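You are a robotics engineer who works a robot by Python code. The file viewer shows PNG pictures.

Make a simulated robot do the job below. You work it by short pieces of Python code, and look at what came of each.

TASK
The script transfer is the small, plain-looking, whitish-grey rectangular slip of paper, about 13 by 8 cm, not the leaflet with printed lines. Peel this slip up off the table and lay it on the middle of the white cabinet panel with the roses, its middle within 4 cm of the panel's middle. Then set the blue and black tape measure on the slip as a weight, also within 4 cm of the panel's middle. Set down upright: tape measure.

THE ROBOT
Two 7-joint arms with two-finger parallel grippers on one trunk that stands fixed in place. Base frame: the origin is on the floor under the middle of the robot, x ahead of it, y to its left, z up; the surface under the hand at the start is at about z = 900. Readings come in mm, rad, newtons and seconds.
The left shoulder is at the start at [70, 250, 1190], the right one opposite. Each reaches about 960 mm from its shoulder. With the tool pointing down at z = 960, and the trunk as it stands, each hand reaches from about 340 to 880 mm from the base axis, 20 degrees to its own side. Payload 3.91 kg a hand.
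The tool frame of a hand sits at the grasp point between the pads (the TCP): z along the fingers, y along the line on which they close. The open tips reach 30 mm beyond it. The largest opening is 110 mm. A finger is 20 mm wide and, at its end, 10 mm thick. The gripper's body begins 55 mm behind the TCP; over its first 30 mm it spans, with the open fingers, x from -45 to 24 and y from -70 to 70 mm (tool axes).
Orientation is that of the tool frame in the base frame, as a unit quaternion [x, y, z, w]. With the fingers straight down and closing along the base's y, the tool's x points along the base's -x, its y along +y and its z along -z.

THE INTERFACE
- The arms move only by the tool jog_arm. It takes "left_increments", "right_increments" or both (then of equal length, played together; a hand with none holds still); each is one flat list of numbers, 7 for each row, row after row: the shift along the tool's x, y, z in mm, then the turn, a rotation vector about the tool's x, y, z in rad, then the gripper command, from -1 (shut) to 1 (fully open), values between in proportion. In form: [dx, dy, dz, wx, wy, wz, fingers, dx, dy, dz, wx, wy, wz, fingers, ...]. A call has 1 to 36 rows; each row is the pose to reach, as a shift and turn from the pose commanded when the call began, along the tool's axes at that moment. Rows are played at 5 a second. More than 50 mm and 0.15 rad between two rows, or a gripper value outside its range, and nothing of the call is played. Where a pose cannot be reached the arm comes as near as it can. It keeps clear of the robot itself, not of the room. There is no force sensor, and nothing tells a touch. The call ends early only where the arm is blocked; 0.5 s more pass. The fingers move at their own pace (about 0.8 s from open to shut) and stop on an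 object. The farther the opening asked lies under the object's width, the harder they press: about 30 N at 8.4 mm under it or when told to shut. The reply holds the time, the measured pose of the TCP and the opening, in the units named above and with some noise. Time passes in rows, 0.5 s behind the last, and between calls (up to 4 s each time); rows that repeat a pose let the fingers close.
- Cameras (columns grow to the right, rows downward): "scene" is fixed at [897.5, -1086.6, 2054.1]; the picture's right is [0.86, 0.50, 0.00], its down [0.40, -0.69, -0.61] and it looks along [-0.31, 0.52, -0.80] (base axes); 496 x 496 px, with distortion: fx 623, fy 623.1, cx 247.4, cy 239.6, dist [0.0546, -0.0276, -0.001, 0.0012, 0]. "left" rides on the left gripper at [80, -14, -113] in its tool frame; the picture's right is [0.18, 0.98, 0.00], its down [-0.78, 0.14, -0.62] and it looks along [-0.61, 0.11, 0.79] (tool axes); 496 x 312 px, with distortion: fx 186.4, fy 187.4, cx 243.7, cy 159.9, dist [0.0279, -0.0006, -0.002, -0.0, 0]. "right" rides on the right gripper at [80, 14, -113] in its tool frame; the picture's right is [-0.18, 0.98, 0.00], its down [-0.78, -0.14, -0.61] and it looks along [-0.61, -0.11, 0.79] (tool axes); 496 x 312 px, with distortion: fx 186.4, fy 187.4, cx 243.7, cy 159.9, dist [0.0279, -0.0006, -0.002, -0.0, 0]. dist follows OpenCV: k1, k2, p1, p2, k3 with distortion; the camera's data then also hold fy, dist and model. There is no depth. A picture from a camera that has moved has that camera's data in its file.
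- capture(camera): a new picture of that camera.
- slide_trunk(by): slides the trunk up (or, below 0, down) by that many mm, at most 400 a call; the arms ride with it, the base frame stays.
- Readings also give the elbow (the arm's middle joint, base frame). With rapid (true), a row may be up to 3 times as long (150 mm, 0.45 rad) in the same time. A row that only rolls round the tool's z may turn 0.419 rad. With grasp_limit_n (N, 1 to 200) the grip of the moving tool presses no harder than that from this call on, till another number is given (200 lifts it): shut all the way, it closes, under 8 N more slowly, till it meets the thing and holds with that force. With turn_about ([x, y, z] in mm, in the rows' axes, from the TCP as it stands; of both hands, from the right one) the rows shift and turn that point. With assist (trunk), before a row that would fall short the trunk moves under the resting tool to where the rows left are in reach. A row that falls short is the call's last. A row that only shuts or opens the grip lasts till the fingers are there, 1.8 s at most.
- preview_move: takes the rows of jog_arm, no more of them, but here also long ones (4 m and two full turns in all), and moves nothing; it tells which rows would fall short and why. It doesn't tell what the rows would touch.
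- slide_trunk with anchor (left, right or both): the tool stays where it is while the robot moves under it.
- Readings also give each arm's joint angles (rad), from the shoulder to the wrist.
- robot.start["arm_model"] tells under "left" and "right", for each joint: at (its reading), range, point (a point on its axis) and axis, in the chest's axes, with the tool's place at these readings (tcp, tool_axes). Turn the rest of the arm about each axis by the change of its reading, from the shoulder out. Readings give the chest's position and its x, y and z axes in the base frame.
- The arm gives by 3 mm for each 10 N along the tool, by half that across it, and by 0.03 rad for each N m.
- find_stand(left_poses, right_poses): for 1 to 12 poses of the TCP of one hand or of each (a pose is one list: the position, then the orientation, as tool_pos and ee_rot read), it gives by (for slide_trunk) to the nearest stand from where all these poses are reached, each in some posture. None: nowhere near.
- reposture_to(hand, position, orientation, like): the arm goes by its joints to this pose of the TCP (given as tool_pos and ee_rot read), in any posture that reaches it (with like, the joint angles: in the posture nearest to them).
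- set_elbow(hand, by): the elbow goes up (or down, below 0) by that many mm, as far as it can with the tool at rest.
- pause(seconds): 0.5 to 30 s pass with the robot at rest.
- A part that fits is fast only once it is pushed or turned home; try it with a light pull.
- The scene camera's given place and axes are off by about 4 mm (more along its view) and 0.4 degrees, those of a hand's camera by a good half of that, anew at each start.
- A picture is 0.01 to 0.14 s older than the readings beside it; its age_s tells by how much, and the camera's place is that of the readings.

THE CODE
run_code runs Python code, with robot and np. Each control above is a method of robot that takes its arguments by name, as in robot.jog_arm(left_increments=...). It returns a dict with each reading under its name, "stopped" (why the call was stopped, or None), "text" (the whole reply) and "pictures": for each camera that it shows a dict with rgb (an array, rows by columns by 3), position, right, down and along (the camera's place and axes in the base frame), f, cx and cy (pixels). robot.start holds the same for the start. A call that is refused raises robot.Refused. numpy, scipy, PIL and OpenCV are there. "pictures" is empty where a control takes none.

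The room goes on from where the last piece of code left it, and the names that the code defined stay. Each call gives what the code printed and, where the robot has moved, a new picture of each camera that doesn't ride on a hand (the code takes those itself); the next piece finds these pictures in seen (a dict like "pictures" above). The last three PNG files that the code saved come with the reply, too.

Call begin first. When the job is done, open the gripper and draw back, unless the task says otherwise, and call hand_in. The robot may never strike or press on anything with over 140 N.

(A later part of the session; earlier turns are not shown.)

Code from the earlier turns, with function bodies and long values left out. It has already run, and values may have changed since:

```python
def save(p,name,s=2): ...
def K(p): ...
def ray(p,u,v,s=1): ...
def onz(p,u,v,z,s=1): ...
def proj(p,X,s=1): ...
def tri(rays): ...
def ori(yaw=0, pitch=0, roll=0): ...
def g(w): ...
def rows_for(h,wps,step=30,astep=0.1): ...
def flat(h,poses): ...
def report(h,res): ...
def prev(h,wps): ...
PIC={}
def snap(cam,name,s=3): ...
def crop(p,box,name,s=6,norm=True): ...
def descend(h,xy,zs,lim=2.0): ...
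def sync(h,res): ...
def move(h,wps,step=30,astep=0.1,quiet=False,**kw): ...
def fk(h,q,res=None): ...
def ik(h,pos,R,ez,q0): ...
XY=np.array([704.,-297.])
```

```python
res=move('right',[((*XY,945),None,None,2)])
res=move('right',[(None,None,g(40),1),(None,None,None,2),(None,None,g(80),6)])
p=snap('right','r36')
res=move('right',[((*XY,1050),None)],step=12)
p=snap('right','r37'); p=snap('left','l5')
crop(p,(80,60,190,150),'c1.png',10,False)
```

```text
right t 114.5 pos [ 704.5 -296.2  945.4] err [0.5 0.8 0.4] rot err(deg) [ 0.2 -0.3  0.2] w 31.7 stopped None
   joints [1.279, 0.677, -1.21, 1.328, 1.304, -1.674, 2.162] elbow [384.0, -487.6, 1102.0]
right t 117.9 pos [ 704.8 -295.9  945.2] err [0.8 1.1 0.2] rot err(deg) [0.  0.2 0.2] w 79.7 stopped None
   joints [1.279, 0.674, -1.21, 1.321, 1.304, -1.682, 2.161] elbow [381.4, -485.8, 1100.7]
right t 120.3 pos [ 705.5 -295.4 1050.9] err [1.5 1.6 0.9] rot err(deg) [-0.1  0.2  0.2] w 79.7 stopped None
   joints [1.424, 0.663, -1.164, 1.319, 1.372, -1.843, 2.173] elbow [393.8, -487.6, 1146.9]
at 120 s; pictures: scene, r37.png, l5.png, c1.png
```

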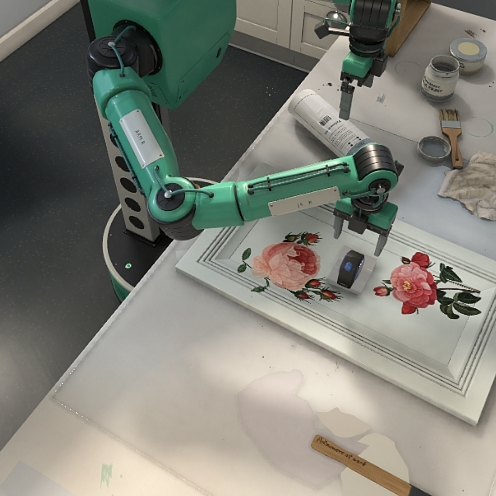

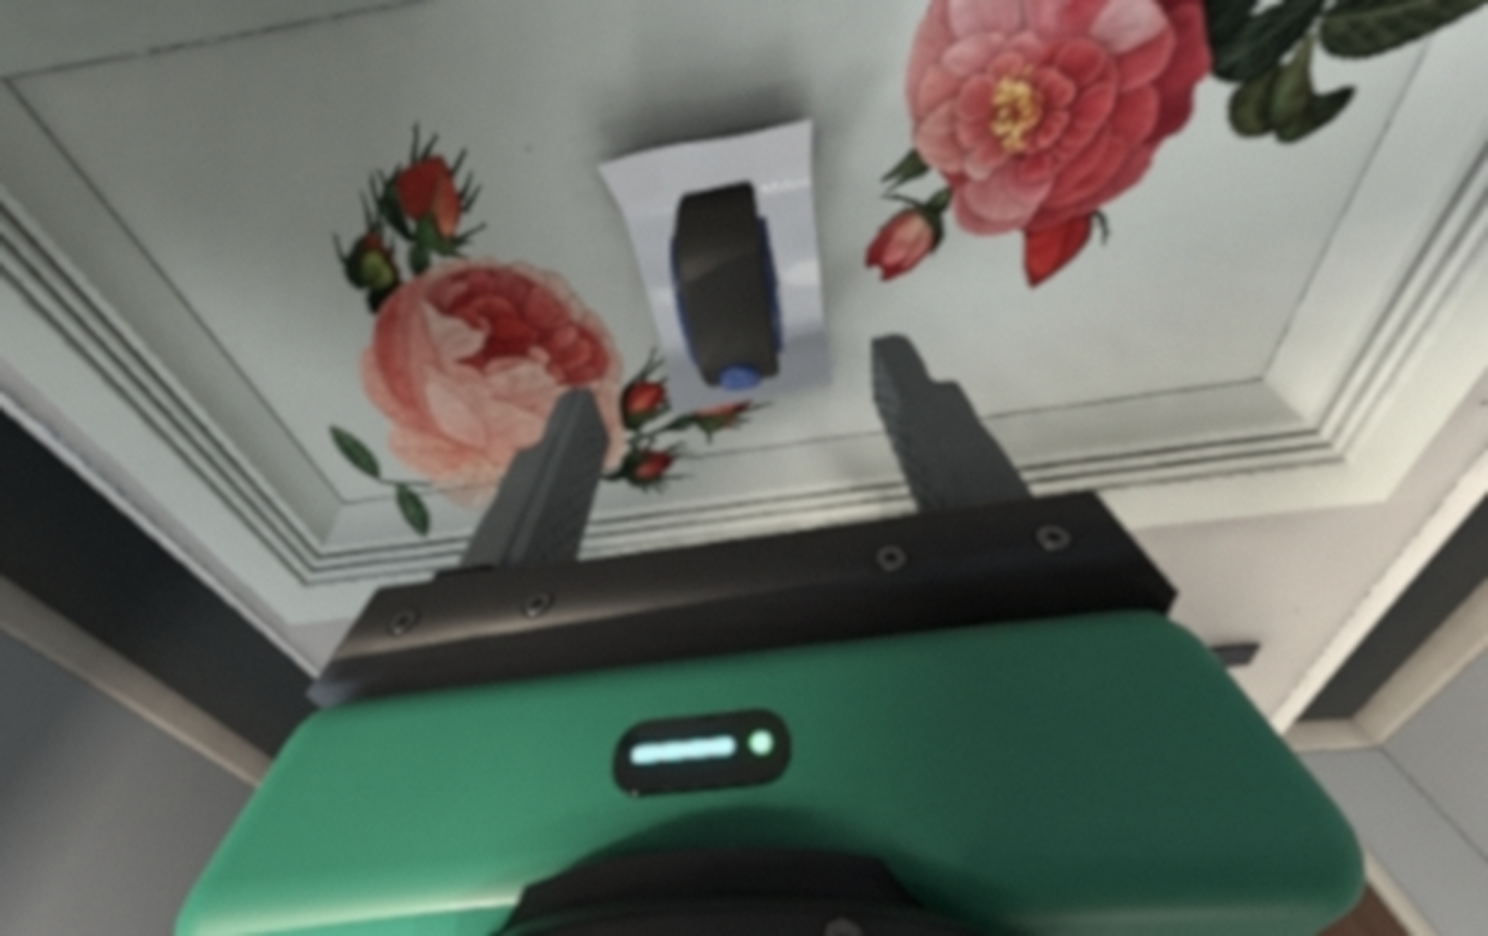

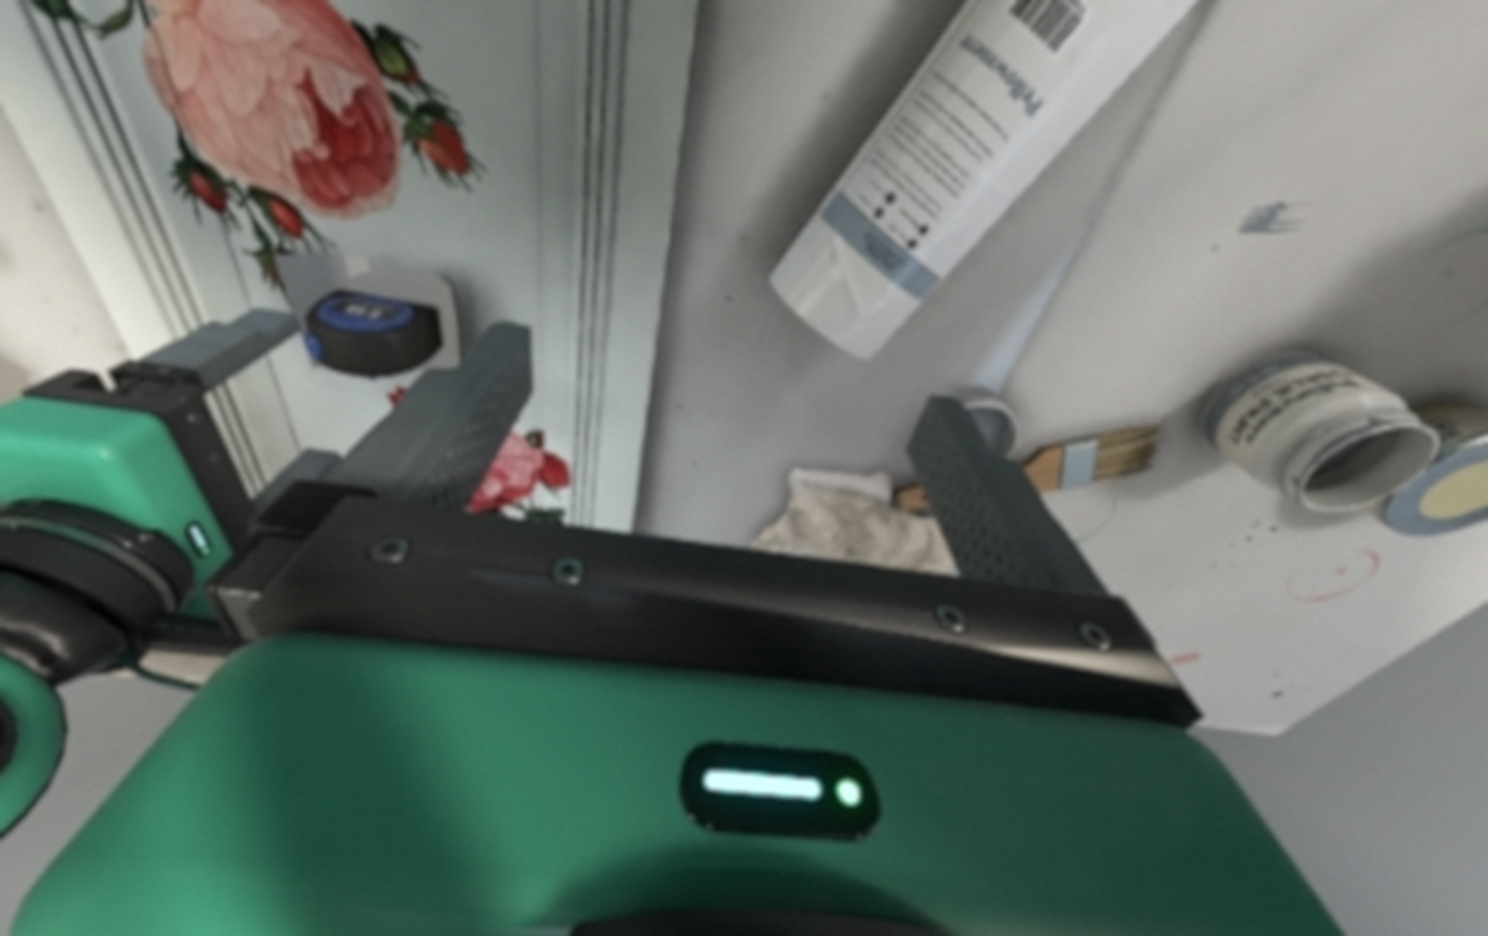

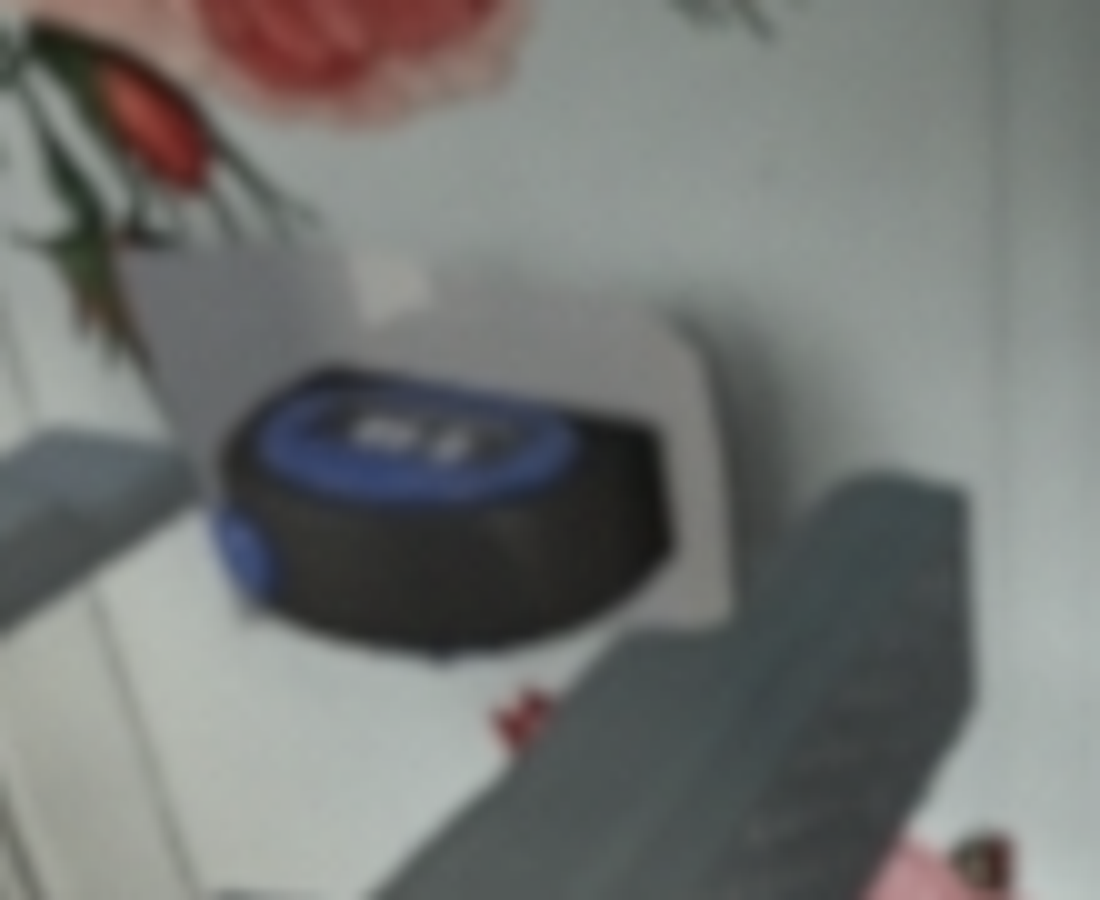

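```python
res=move('right',[((660,-320,1060),ori(-45)),((620,-300,1040),ori(0),1)],step=20)
res=move('right',[((600,-300,1010),ori(0,-15))],step=15)
p=snap('right','r38')
crop(p,(175,70,315,180),'c1.png',9,False)
crop(robot.capture(camera='scene')['pictures']['scene'],(305,225,405,325),'c2.png',9,False)
```

```text
right t 123.9 pos [ 617.9 -301.3 1040.7] err [-2.1 -1.3  0.7] rot err(deg) [ 0.2 -0.2  0.1] w 110.3 stopped None
   joints [1.4, 0.85, -1.199, 1.667, 1.475, -1.815, 0.78] elbow [345.3, -538.7, 1142.4]
right t 124.9 pos [ 599.4 -300.2 1010.2] err [-0.6 -0.2  0.2] rot err(deg) [ 0.2 -0.1  0.4] w 110.3 stopped None
   joints [1.307, 0.979, -1.208, 1.911, 1.272, -1.581, 0.873] elbow [303.4, -572.3, 1130.8]
at 125 s; pictures: scene, r38.png, c1.png, c2.png
```

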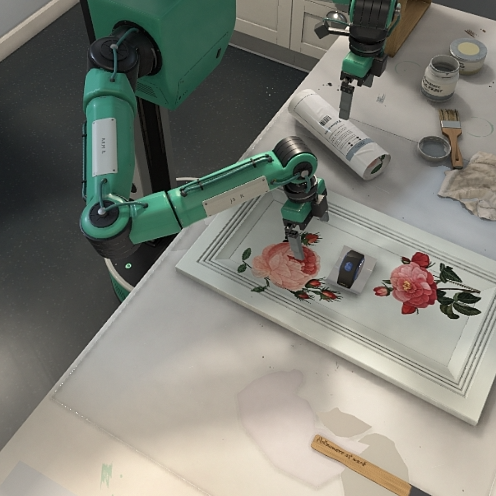

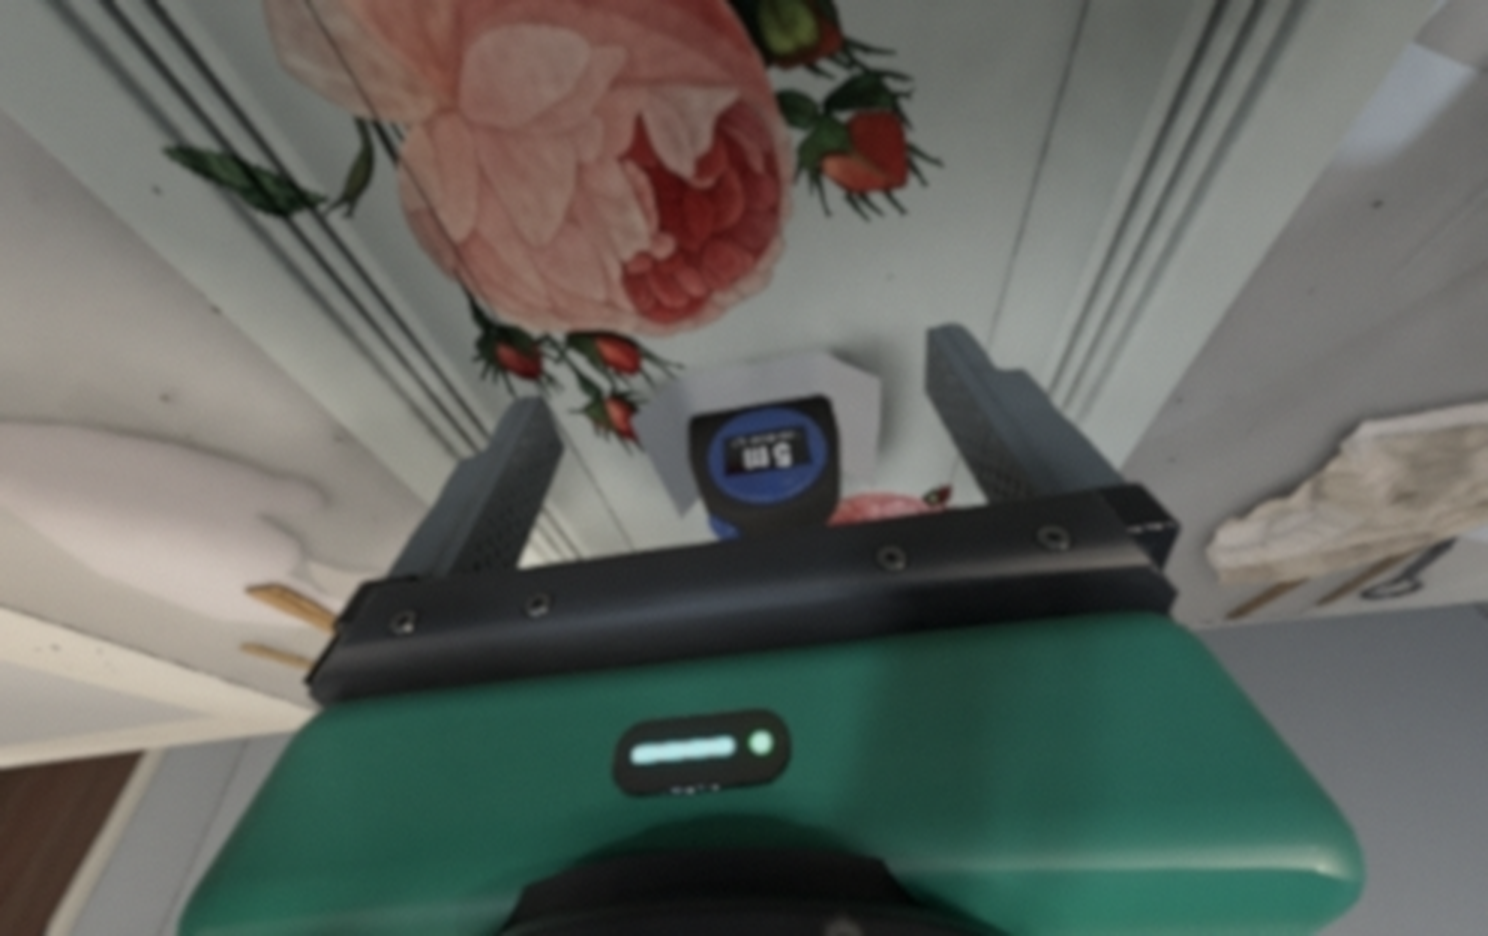

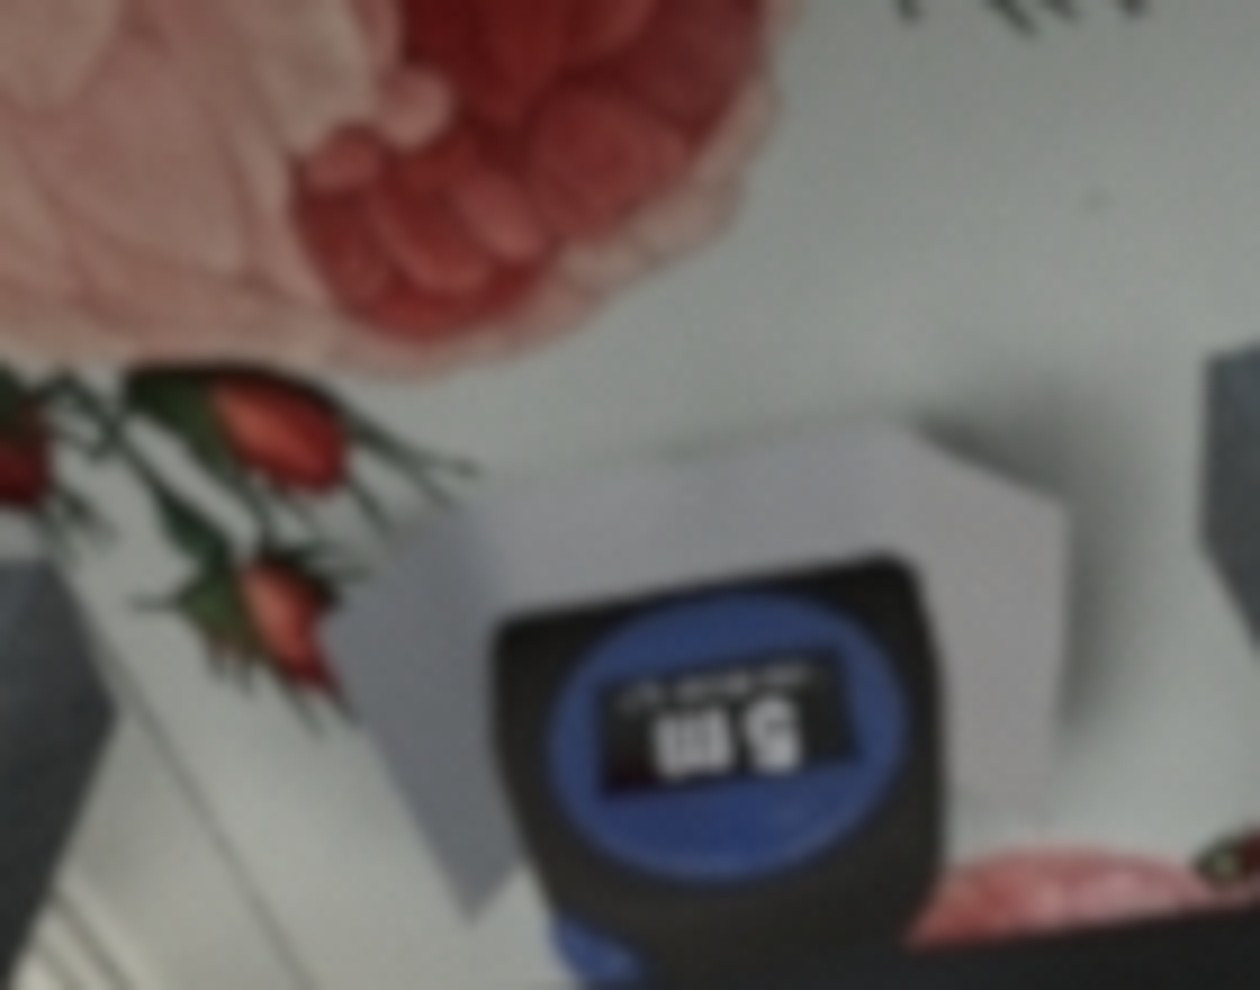

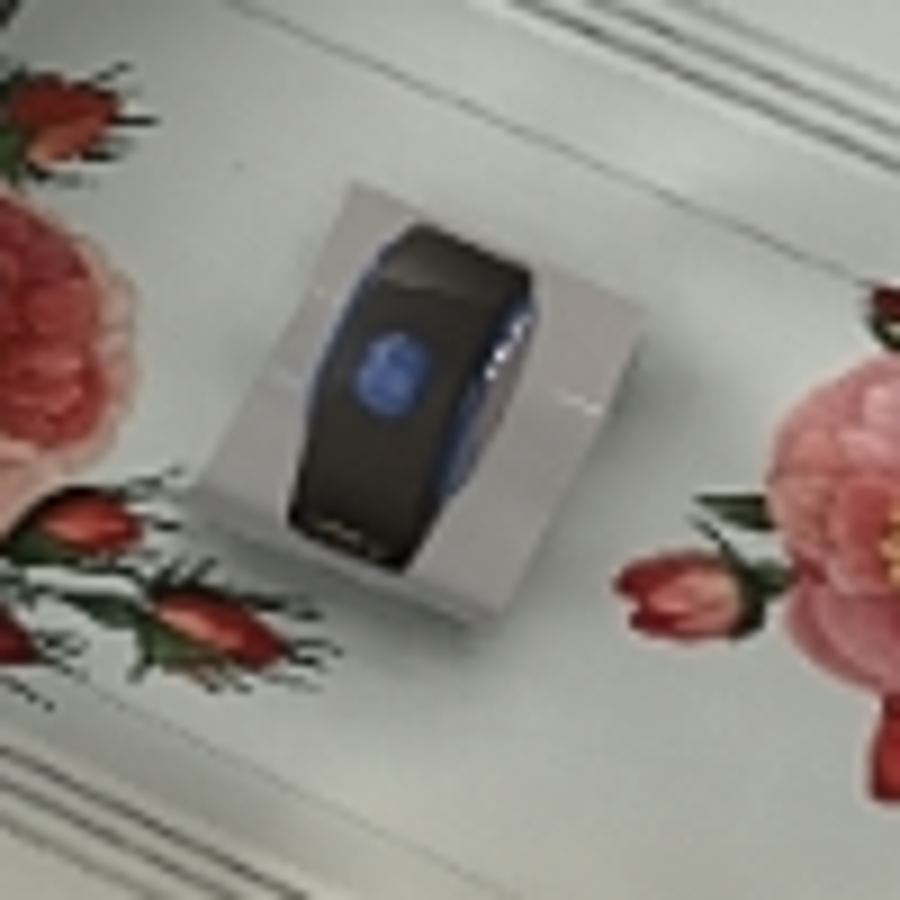

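```python
R37=PIC['r37'];R38=PIC['r38']
f1=onz(R37,7,79,905,3); f2=onz(R37,1264,379,905,3); f3=onz(R37,343,502,905,3); print('field corners',f1,f2,f3,'middle',(f1+f2)/2)
A=tri([ray(R37,599,167,3),ray(R38,881,378,3)]);B=tri([ray(R37,811,120,3),ray(R38,872,482,3)]);D=tri([ray(R37,832,382,3),ray(R38,682,516,3)]);print(A,B,D,'slip middle',(A[0]+D[0])/2)
b1=onz(R38,690,417,907,3);b2=onz(R38,828,395,907,3);print('tape base edge',b1,b2,'middle',(b1+b2)/2+[14,0,0])
res=move('right',[((580,-320,1080),ori(0)),((470,-520,1150),ori(0),1)],step=30)
res=robot.pause(seconds=2)
s3=robot.capture(camera='scene')['pictures']['scene']; save(s3,'scene2.png',3)
```

```text
field corners [ 452.6 -185.1  905. ] [ 955.7 -396.1  905. ] [ 448.8 -388.6  905. ] middle [ 704.2 -290.6  905. ]
(array([ 661.8, -241.9,  927.7]), [0.8, 0.8]) (array([ 740.8, -242. ,  923.5]), [0.4, 0.4]) (array([ 741.2, -345.7,  927.9]), [0.0, 0.0]) slip middle [ 701.5 -293.8  927.8]
tape base edge [ 687.7 -328.5  907. ] [ 687.6 -260.7  907. ] middle [ 701.7 -294.6  907. ]
right t 127.5 pos [ 469.5 -520.5 1148.3] err [-0.5 -0.5 -1.7] rot err(deg) [-0.1  0.   0.2] w 110.3 stopped None
   joints [1.457, 1.422, -1.056, 1.843, 1.663, -1.962, 0.429] elbow [148.0, -644.1, 1197.2]
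at 129 s; pictures: scene, scene2.png
```

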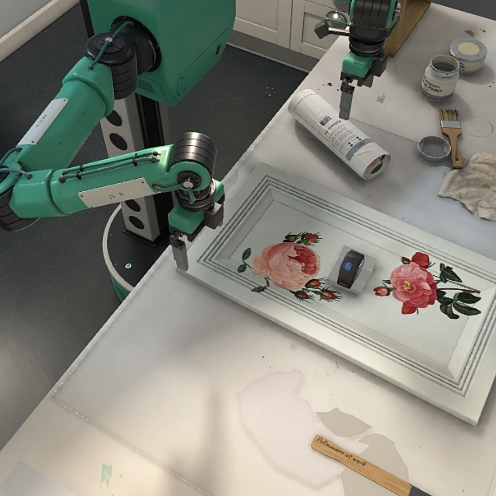

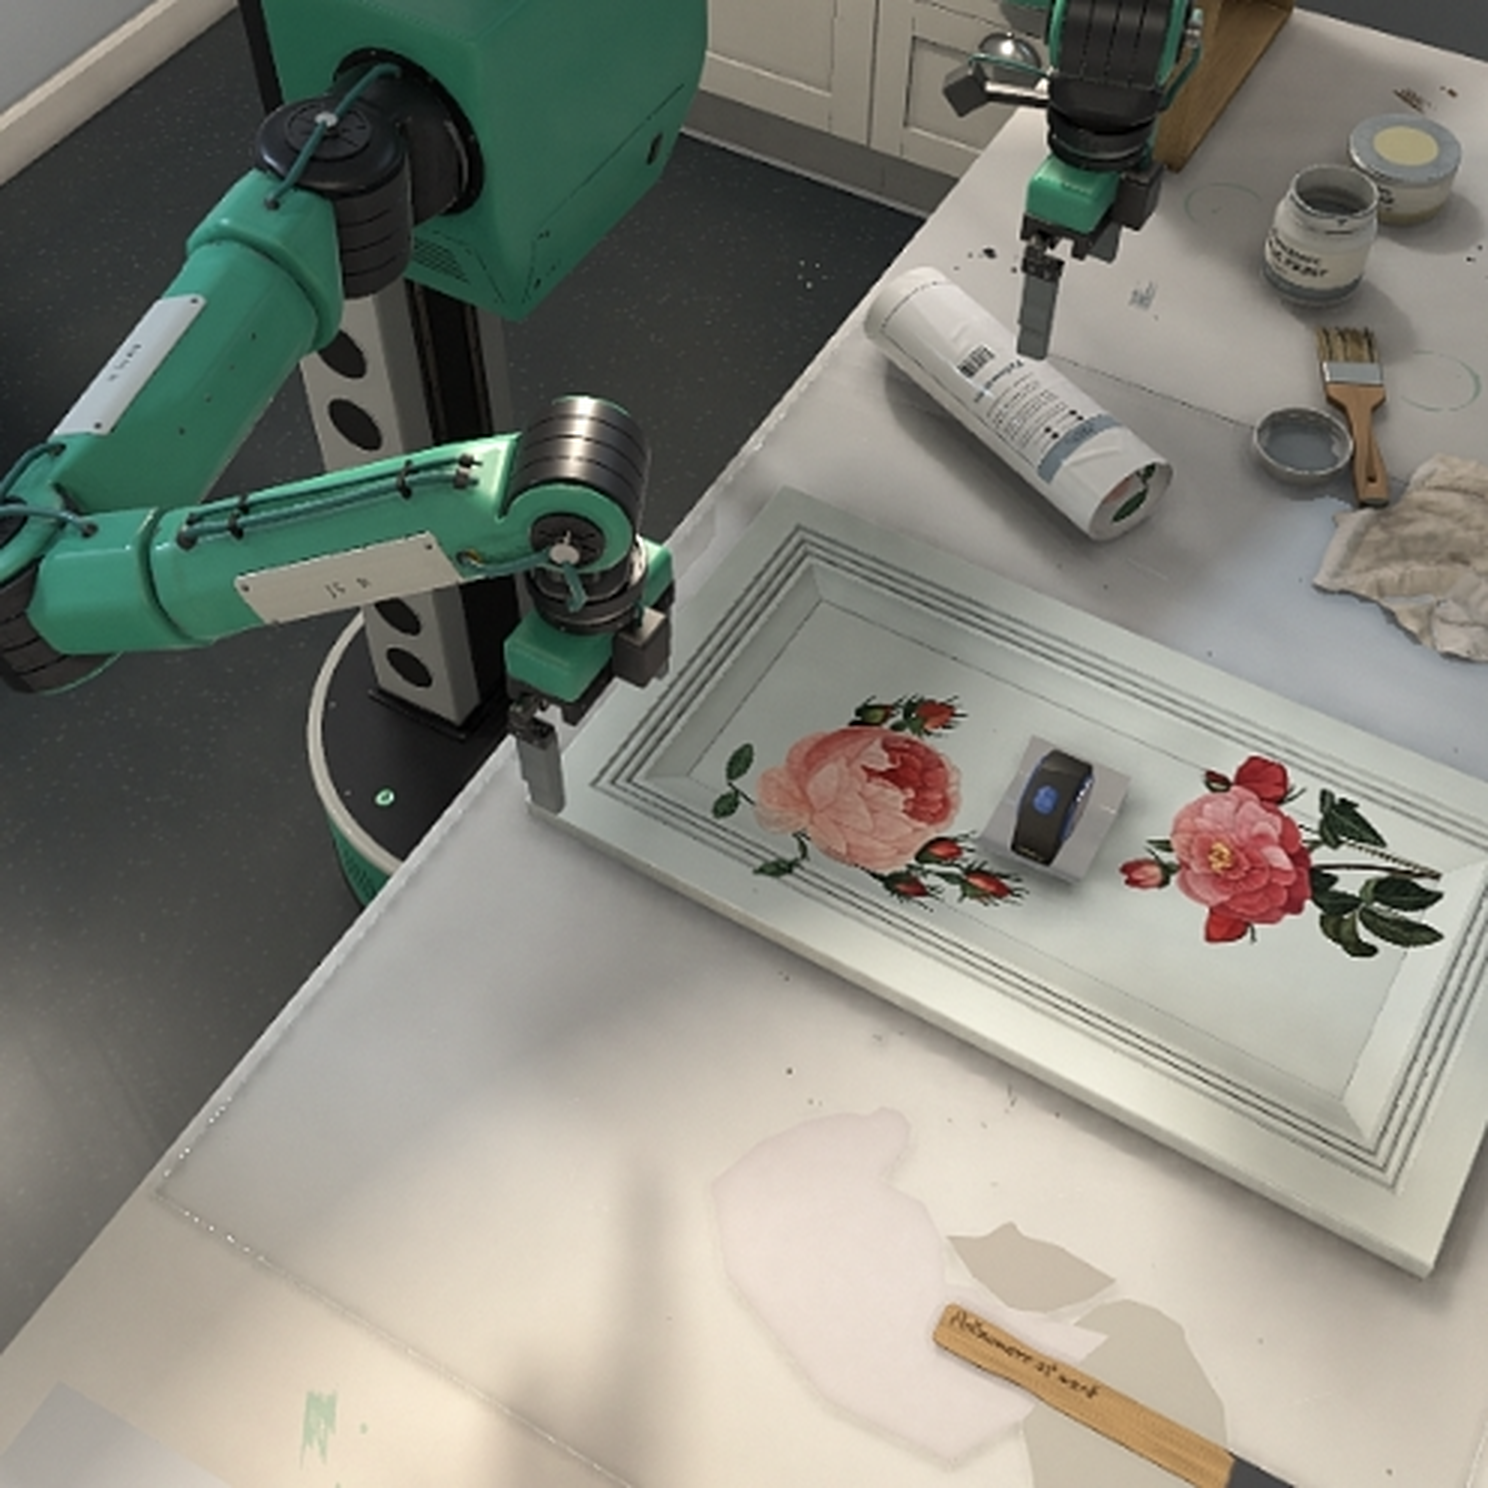

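Request:
hand_in()

```text
Handed in.
```

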